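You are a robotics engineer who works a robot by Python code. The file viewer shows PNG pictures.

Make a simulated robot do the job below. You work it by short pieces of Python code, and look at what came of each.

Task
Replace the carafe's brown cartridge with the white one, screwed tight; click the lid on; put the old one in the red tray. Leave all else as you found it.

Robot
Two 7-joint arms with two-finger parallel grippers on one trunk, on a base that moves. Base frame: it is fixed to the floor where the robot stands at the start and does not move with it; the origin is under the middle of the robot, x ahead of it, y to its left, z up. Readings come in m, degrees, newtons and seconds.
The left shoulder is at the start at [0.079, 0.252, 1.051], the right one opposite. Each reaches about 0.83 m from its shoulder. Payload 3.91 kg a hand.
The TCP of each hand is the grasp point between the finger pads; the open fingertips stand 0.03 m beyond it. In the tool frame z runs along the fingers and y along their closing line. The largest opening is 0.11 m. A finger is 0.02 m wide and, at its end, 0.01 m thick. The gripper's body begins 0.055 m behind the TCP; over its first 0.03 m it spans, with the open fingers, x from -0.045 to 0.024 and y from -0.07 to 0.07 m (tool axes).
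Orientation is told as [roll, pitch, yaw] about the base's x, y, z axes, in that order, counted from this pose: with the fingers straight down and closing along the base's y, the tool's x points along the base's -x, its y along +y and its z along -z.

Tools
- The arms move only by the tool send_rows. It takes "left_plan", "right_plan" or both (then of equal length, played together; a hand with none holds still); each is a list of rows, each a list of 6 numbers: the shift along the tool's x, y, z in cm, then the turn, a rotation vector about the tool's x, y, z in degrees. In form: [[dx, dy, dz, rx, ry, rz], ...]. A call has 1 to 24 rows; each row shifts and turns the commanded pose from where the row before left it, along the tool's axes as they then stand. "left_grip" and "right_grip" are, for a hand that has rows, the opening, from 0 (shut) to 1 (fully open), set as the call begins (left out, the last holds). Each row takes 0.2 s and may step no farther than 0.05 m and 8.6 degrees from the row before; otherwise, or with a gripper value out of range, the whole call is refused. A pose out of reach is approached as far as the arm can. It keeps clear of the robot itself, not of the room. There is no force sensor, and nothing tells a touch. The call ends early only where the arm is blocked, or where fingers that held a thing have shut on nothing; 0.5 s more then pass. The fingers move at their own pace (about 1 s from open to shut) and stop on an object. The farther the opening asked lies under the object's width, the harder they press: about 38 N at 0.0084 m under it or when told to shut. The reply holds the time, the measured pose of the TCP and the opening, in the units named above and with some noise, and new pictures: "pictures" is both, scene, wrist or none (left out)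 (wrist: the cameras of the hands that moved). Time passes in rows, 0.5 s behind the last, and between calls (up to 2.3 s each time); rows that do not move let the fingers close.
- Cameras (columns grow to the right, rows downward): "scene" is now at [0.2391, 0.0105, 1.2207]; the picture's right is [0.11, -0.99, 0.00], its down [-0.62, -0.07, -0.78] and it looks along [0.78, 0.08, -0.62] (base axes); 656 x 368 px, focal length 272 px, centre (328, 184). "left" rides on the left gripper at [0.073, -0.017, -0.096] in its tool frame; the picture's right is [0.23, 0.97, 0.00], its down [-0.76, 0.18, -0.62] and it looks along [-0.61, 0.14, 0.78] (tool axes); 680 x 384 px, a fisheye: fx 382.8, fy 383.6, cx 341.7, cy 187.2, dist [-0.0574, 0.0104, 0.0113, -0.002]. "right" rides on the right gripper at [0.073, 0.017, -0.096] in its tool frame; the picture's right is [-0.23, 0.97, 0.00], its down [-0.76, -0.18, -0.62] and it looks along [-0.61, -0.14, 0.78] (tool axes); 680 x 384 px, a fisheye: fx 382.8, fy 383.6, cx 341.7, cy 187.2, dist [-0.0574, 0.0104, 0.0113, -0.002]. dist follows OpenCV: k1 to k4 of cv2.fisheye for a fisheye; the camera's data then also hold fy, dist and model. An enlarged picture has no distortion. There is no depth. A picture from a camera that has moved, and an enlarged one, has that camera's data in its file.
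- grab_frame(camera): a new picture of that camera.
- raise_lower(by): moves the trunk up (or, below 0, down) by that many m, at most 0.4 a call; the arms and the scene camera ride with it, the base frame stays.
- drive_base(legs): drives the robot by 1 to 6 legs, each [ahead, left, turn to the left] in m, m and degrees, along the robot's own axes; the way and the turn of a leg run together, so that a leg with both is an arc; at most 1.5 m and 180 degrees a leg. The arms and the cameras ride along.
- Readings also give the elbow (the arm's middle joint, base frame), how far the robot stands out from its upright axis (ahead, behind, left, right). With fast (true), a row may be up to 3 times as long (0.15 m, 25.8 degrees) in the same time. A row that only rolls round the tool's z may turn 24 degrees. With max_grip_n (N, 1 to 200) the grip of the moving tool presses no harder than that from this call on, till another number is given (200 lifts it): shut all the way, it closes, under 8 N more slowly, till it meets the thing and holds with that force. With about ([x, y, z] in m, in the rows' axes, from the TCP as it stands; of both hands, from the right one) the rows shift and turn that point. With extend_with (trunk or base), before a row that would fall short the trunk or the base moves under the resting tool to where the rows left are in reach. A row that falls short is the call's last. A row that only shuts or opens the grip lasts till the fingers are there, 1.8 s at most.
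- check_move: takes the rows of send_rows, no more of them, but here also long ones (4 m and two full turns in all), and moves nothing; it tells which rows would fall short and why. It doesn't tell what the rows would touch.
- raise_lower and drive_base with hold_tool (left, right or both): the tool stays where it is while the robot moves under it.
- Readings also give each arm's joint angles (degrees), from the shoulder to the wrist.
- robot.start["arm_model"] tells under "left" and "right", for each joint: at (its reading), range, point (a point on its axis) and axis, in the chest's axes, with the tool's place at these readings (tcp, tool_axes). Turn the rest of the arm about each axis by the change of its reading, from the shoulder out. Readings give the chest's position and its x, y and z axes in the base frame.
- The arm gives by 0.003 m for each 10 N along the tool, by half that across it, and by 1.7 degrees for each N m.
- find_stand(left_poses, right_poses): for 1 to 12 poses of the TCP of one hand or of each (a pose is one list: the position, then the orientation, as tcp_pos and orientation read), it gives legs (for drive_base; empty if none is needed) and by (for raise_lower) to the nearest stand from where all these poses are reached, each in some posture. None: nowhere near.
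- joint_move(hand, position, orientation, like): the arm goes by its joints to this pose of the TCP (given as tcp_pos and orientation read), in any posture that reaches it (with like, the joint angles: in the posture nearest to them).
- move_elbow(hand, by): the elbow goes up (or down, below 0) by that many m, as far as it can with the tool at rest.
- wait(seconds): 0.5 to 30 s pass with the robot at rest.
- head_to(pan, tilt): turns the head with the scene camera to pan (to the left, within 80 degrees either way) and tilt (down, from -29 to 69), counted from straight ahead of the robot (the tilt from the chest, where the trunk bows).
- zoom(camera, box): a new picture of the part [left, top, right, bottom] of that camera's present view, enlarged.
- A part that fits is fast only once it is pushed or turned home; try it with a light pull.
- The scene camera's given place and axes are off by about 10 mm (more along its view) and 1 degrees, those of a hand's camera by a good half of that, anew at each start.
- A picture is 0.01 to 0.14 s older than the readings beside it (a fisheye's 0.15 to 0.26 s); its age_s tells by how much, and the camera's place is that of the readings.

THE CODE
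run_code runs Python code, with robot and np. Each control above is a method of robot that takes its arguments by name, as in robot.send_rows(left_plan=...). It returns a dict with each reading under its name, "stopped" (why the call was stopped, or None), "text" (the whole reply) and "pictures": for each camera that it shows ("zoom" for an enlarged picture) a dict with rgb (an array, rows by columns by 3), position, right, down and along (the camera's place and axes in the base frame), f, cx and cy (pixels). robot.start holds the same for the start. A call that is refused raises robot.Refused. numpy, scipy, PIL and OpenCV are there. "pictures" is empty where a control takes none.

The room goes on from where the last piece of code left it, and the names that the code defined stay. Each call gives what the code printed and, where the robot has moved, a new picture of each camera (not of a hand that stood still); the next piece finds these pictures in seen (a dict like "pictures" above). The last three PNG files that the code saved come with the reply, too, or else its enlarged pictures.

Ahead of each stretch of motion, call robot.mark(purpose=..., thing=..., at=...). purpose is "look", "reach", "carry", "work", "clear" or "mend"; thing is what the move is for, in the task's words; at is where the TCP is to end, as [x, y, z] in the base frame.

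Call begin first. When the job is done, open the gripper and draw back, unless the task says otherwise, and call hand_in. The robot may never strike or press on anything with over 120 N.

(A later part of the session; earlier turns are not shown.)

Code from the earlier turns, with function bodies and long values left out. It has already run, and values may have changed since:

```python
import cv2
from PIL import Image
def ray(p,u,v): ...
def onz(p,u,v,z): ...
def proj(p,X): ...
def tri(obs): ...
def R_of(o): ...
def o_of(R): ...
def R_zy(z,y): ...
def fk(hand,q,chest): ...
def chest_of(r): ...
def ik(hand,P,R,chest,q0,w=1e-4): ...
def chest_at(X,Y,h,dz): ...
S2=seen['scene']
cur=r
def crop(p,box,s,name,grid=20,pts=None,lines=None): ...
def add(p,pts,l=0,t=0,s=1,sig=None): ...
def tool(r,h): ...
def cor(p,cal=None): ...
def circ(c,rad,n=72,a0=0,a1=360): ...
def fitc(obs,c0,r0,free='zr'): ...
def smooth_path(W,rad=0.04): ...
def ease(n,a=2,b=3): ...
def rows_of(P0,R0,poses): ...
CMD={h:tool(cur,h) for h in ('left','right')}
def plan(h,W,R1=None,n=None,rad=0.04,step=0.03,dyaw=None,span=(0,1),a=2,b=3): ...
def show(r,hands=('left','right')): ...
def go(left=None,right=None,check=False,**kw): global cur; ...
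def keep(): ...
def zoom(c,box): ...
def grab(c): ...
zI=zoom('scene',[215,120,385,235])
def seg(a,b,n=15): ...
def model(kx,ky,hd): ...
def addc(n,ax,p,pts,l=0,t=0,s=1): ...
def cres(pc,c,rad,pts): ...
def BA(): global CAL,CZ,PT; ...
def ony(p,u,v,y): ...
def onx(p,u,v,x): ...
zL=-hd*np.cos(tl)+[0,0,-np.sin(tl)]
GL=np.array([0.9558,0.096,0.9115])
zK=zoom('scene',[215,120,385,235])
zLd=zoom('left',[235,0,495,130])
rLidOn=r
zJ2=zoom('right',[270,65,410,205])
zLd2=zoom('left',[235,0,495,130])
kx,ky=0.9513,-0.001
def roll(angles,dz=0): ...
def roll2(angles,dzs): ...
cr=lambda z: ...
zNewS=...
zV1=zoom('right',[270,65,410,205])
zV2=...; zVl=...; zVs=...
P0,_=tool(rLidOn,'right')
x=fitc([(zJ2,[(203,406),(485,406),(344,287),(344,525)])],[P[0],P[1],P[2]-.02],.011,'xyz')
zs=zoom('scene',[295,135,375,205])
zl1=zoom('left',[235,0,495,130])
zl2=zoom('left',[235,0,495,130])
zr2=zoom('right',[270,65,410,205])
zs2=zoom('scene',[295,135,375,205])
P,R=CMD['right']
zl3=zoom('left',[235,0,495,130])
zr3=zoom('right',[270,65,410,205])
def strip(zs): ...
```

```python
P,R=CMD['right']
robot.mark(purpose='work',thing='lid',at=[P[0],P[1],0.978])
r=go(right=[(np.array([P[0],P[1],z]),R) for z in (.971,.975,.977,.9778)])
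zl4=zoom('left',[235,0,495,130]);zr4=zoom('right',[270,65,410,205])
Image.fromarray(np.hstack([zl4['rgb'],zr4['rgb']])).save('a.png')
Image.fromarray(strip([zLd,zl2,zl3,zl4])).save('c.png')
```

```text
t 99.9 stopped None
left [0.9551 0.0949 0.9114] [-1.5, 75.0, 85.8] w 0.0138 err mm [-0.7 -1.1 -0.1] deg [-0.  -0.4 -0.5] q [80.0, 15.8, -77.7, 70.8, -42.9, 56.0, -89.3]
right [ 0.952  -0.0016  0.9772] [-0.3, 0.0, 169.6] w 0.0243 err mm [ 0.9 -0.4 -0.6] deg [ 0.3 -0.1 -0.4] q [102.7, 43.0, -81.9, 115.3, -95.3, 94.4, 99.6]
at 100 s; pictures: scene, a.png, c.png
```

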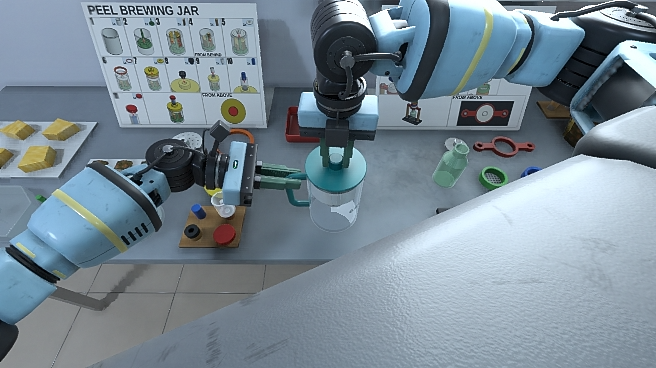

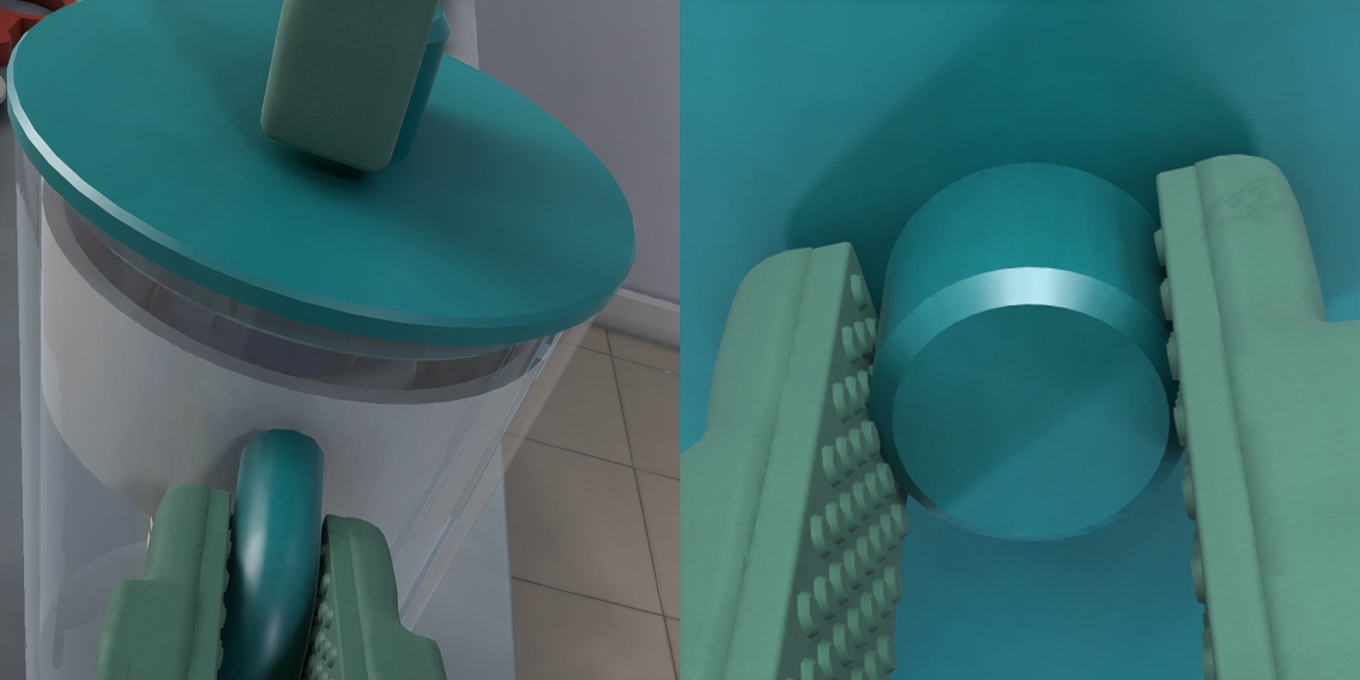

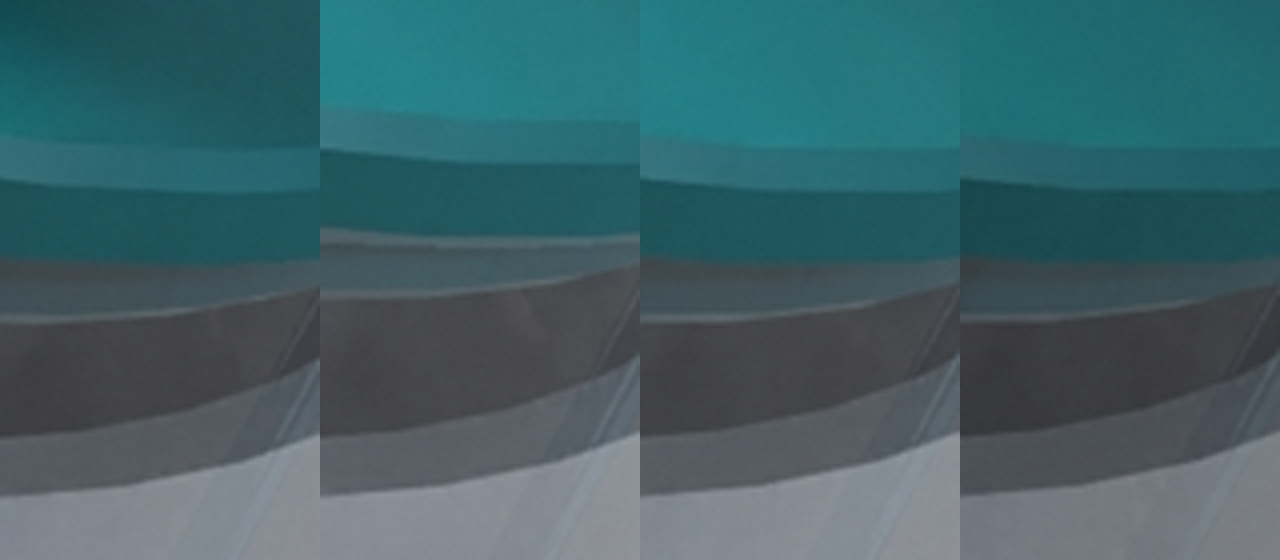

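```python
P,R=CMD['right']
endR=np.array([0.92,-0.07,1.10]);endL=GL-zL*0.11+[-0.01,0,0.07]
robot.mark(purpose='clear',thing='lid and carafe',at=endR.tolist())
r=go(left=[CMD['left']],right=[(P-[0,0,.001],R)],left_grip=0.6,right_grip=0.6)
zl5=zoom('left',[235,0,495,130])
pl=plan('left',[GL-zL*0.07+[0,0,.005],endL],n=7,rad=0.04)
pr=plan('right',[P+[0,0,.08],endR],n=7,rad=0.04)
t=robot.check_move(left_plan=rows_of(*CMD['left'],pl),right_plan=rows_of(*CMD['right'],pr))['text'];print(t)
if t.startswith('every'):
    r=go(pl,pr,left_grip=1,right_grip=1)
    zf=zoom('scene',[215,120,385,235]);zg=zoom('scene',[275,80,385,150]);Sf=grab('scene')
    Image.fromarray(strip([zLd,zl4,zl5])).save('a.png');Image.fromarray(np.vstack([np.hstack([zI['rgb'],zf['rgb']]),np.hstack([S2['rgb'],Sf['rgb']])])).save('b.png')
```

```text
t 100.7 stopped None
left [0.9555 0.095  0.9115] [-0.4, 75.0, 87.1] w 0.0657 err mm [-0.3 -1.   0. ] deg [-0.  -0.1 -0.2] q [79.9, 15.9, -77.7, 70.9, -42.9, 55.7, -88.9]
right [ 0.9515 -0.0002  0.9776] [-0.2, 0.1, 170.2] w 0.0656 err mm [0.4 1.  0.8] deg [ 0.2 -0.1  0.2] q [102.7, 43.0, -81.8, 115.3, -95.4, 94.4, 99.2]
every row is in reach
t 102.5 stopped None
left [0.9503 0.2028 1.0112] [-0.3, 74.9, 87.4] w 0.1095 err mm [0.2 0.6 1.2] deg [ 0.1 -0.1 -0. ] q [87.5, 30.3, -73.1, 80.3, -38.0, 64.3, -82.2]
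right [ 0.9214 -0.07    1.1007] [-0.3, 0.2, 170.1] w 0.1098 err mm [1.4 0.  0.7] deg [ 0.3 -0.2  0.1] q [114.3, 53.7, -72.4, 124.3, -77.5, 105.0, 100.1]
at 102 s; pictures: scene, right, left, a.png, b.png
```

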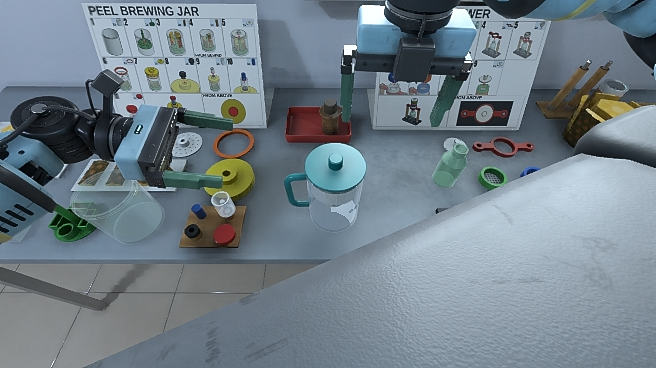

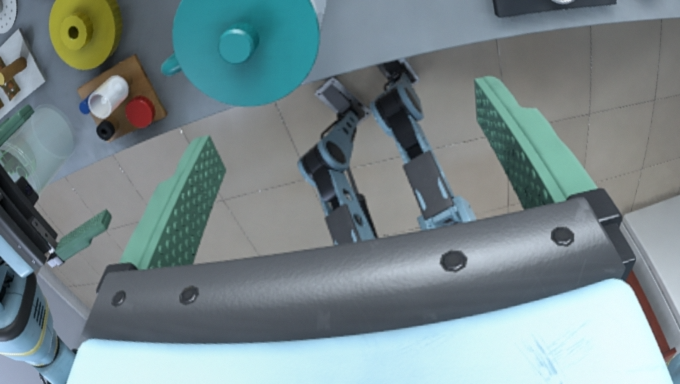

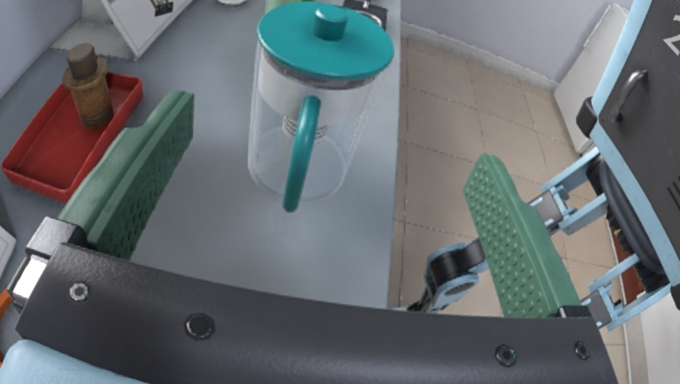

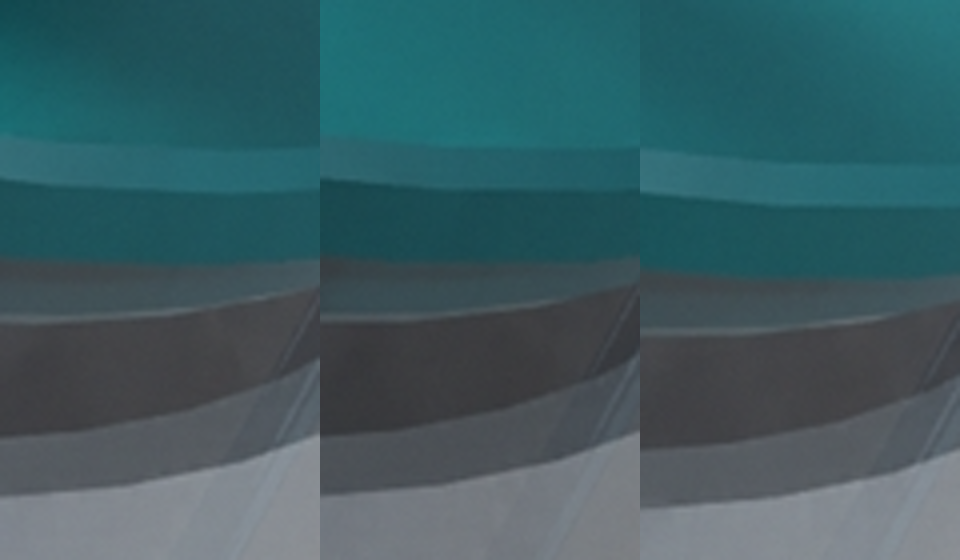

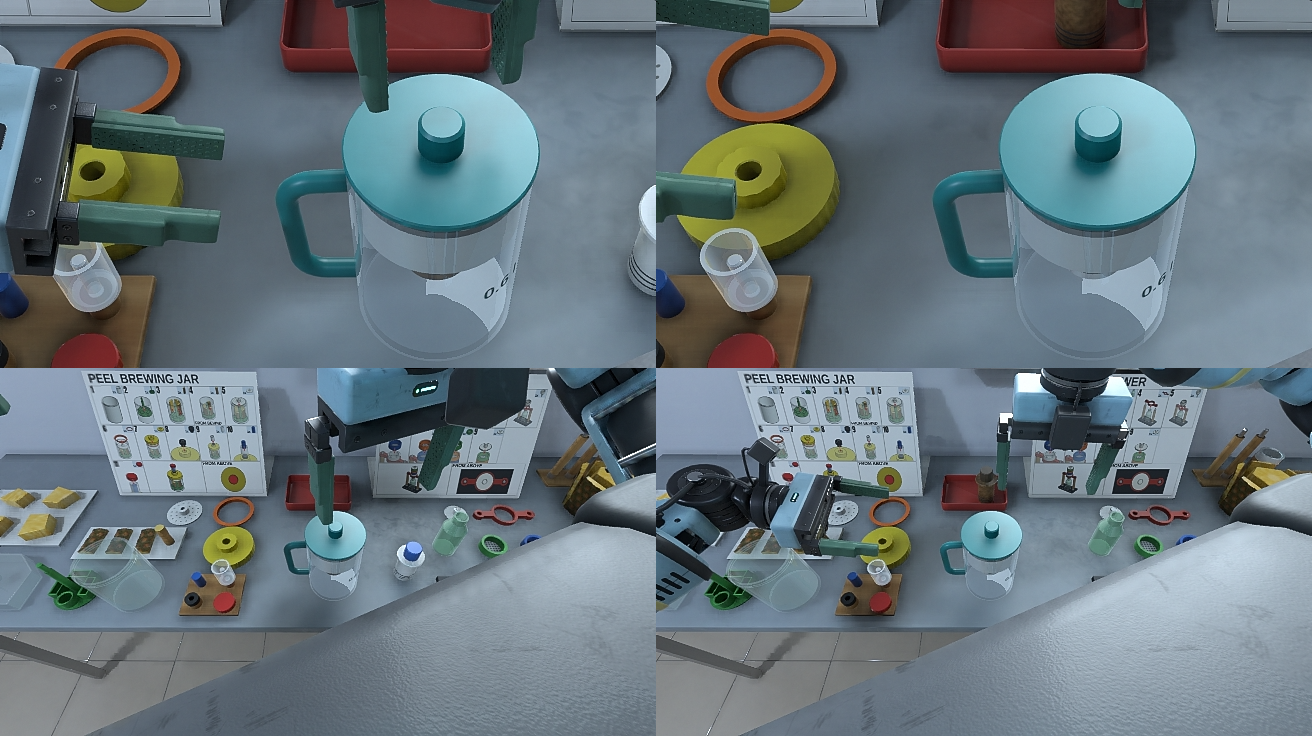

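Request:
hand_in()

```text
Handed in.
```

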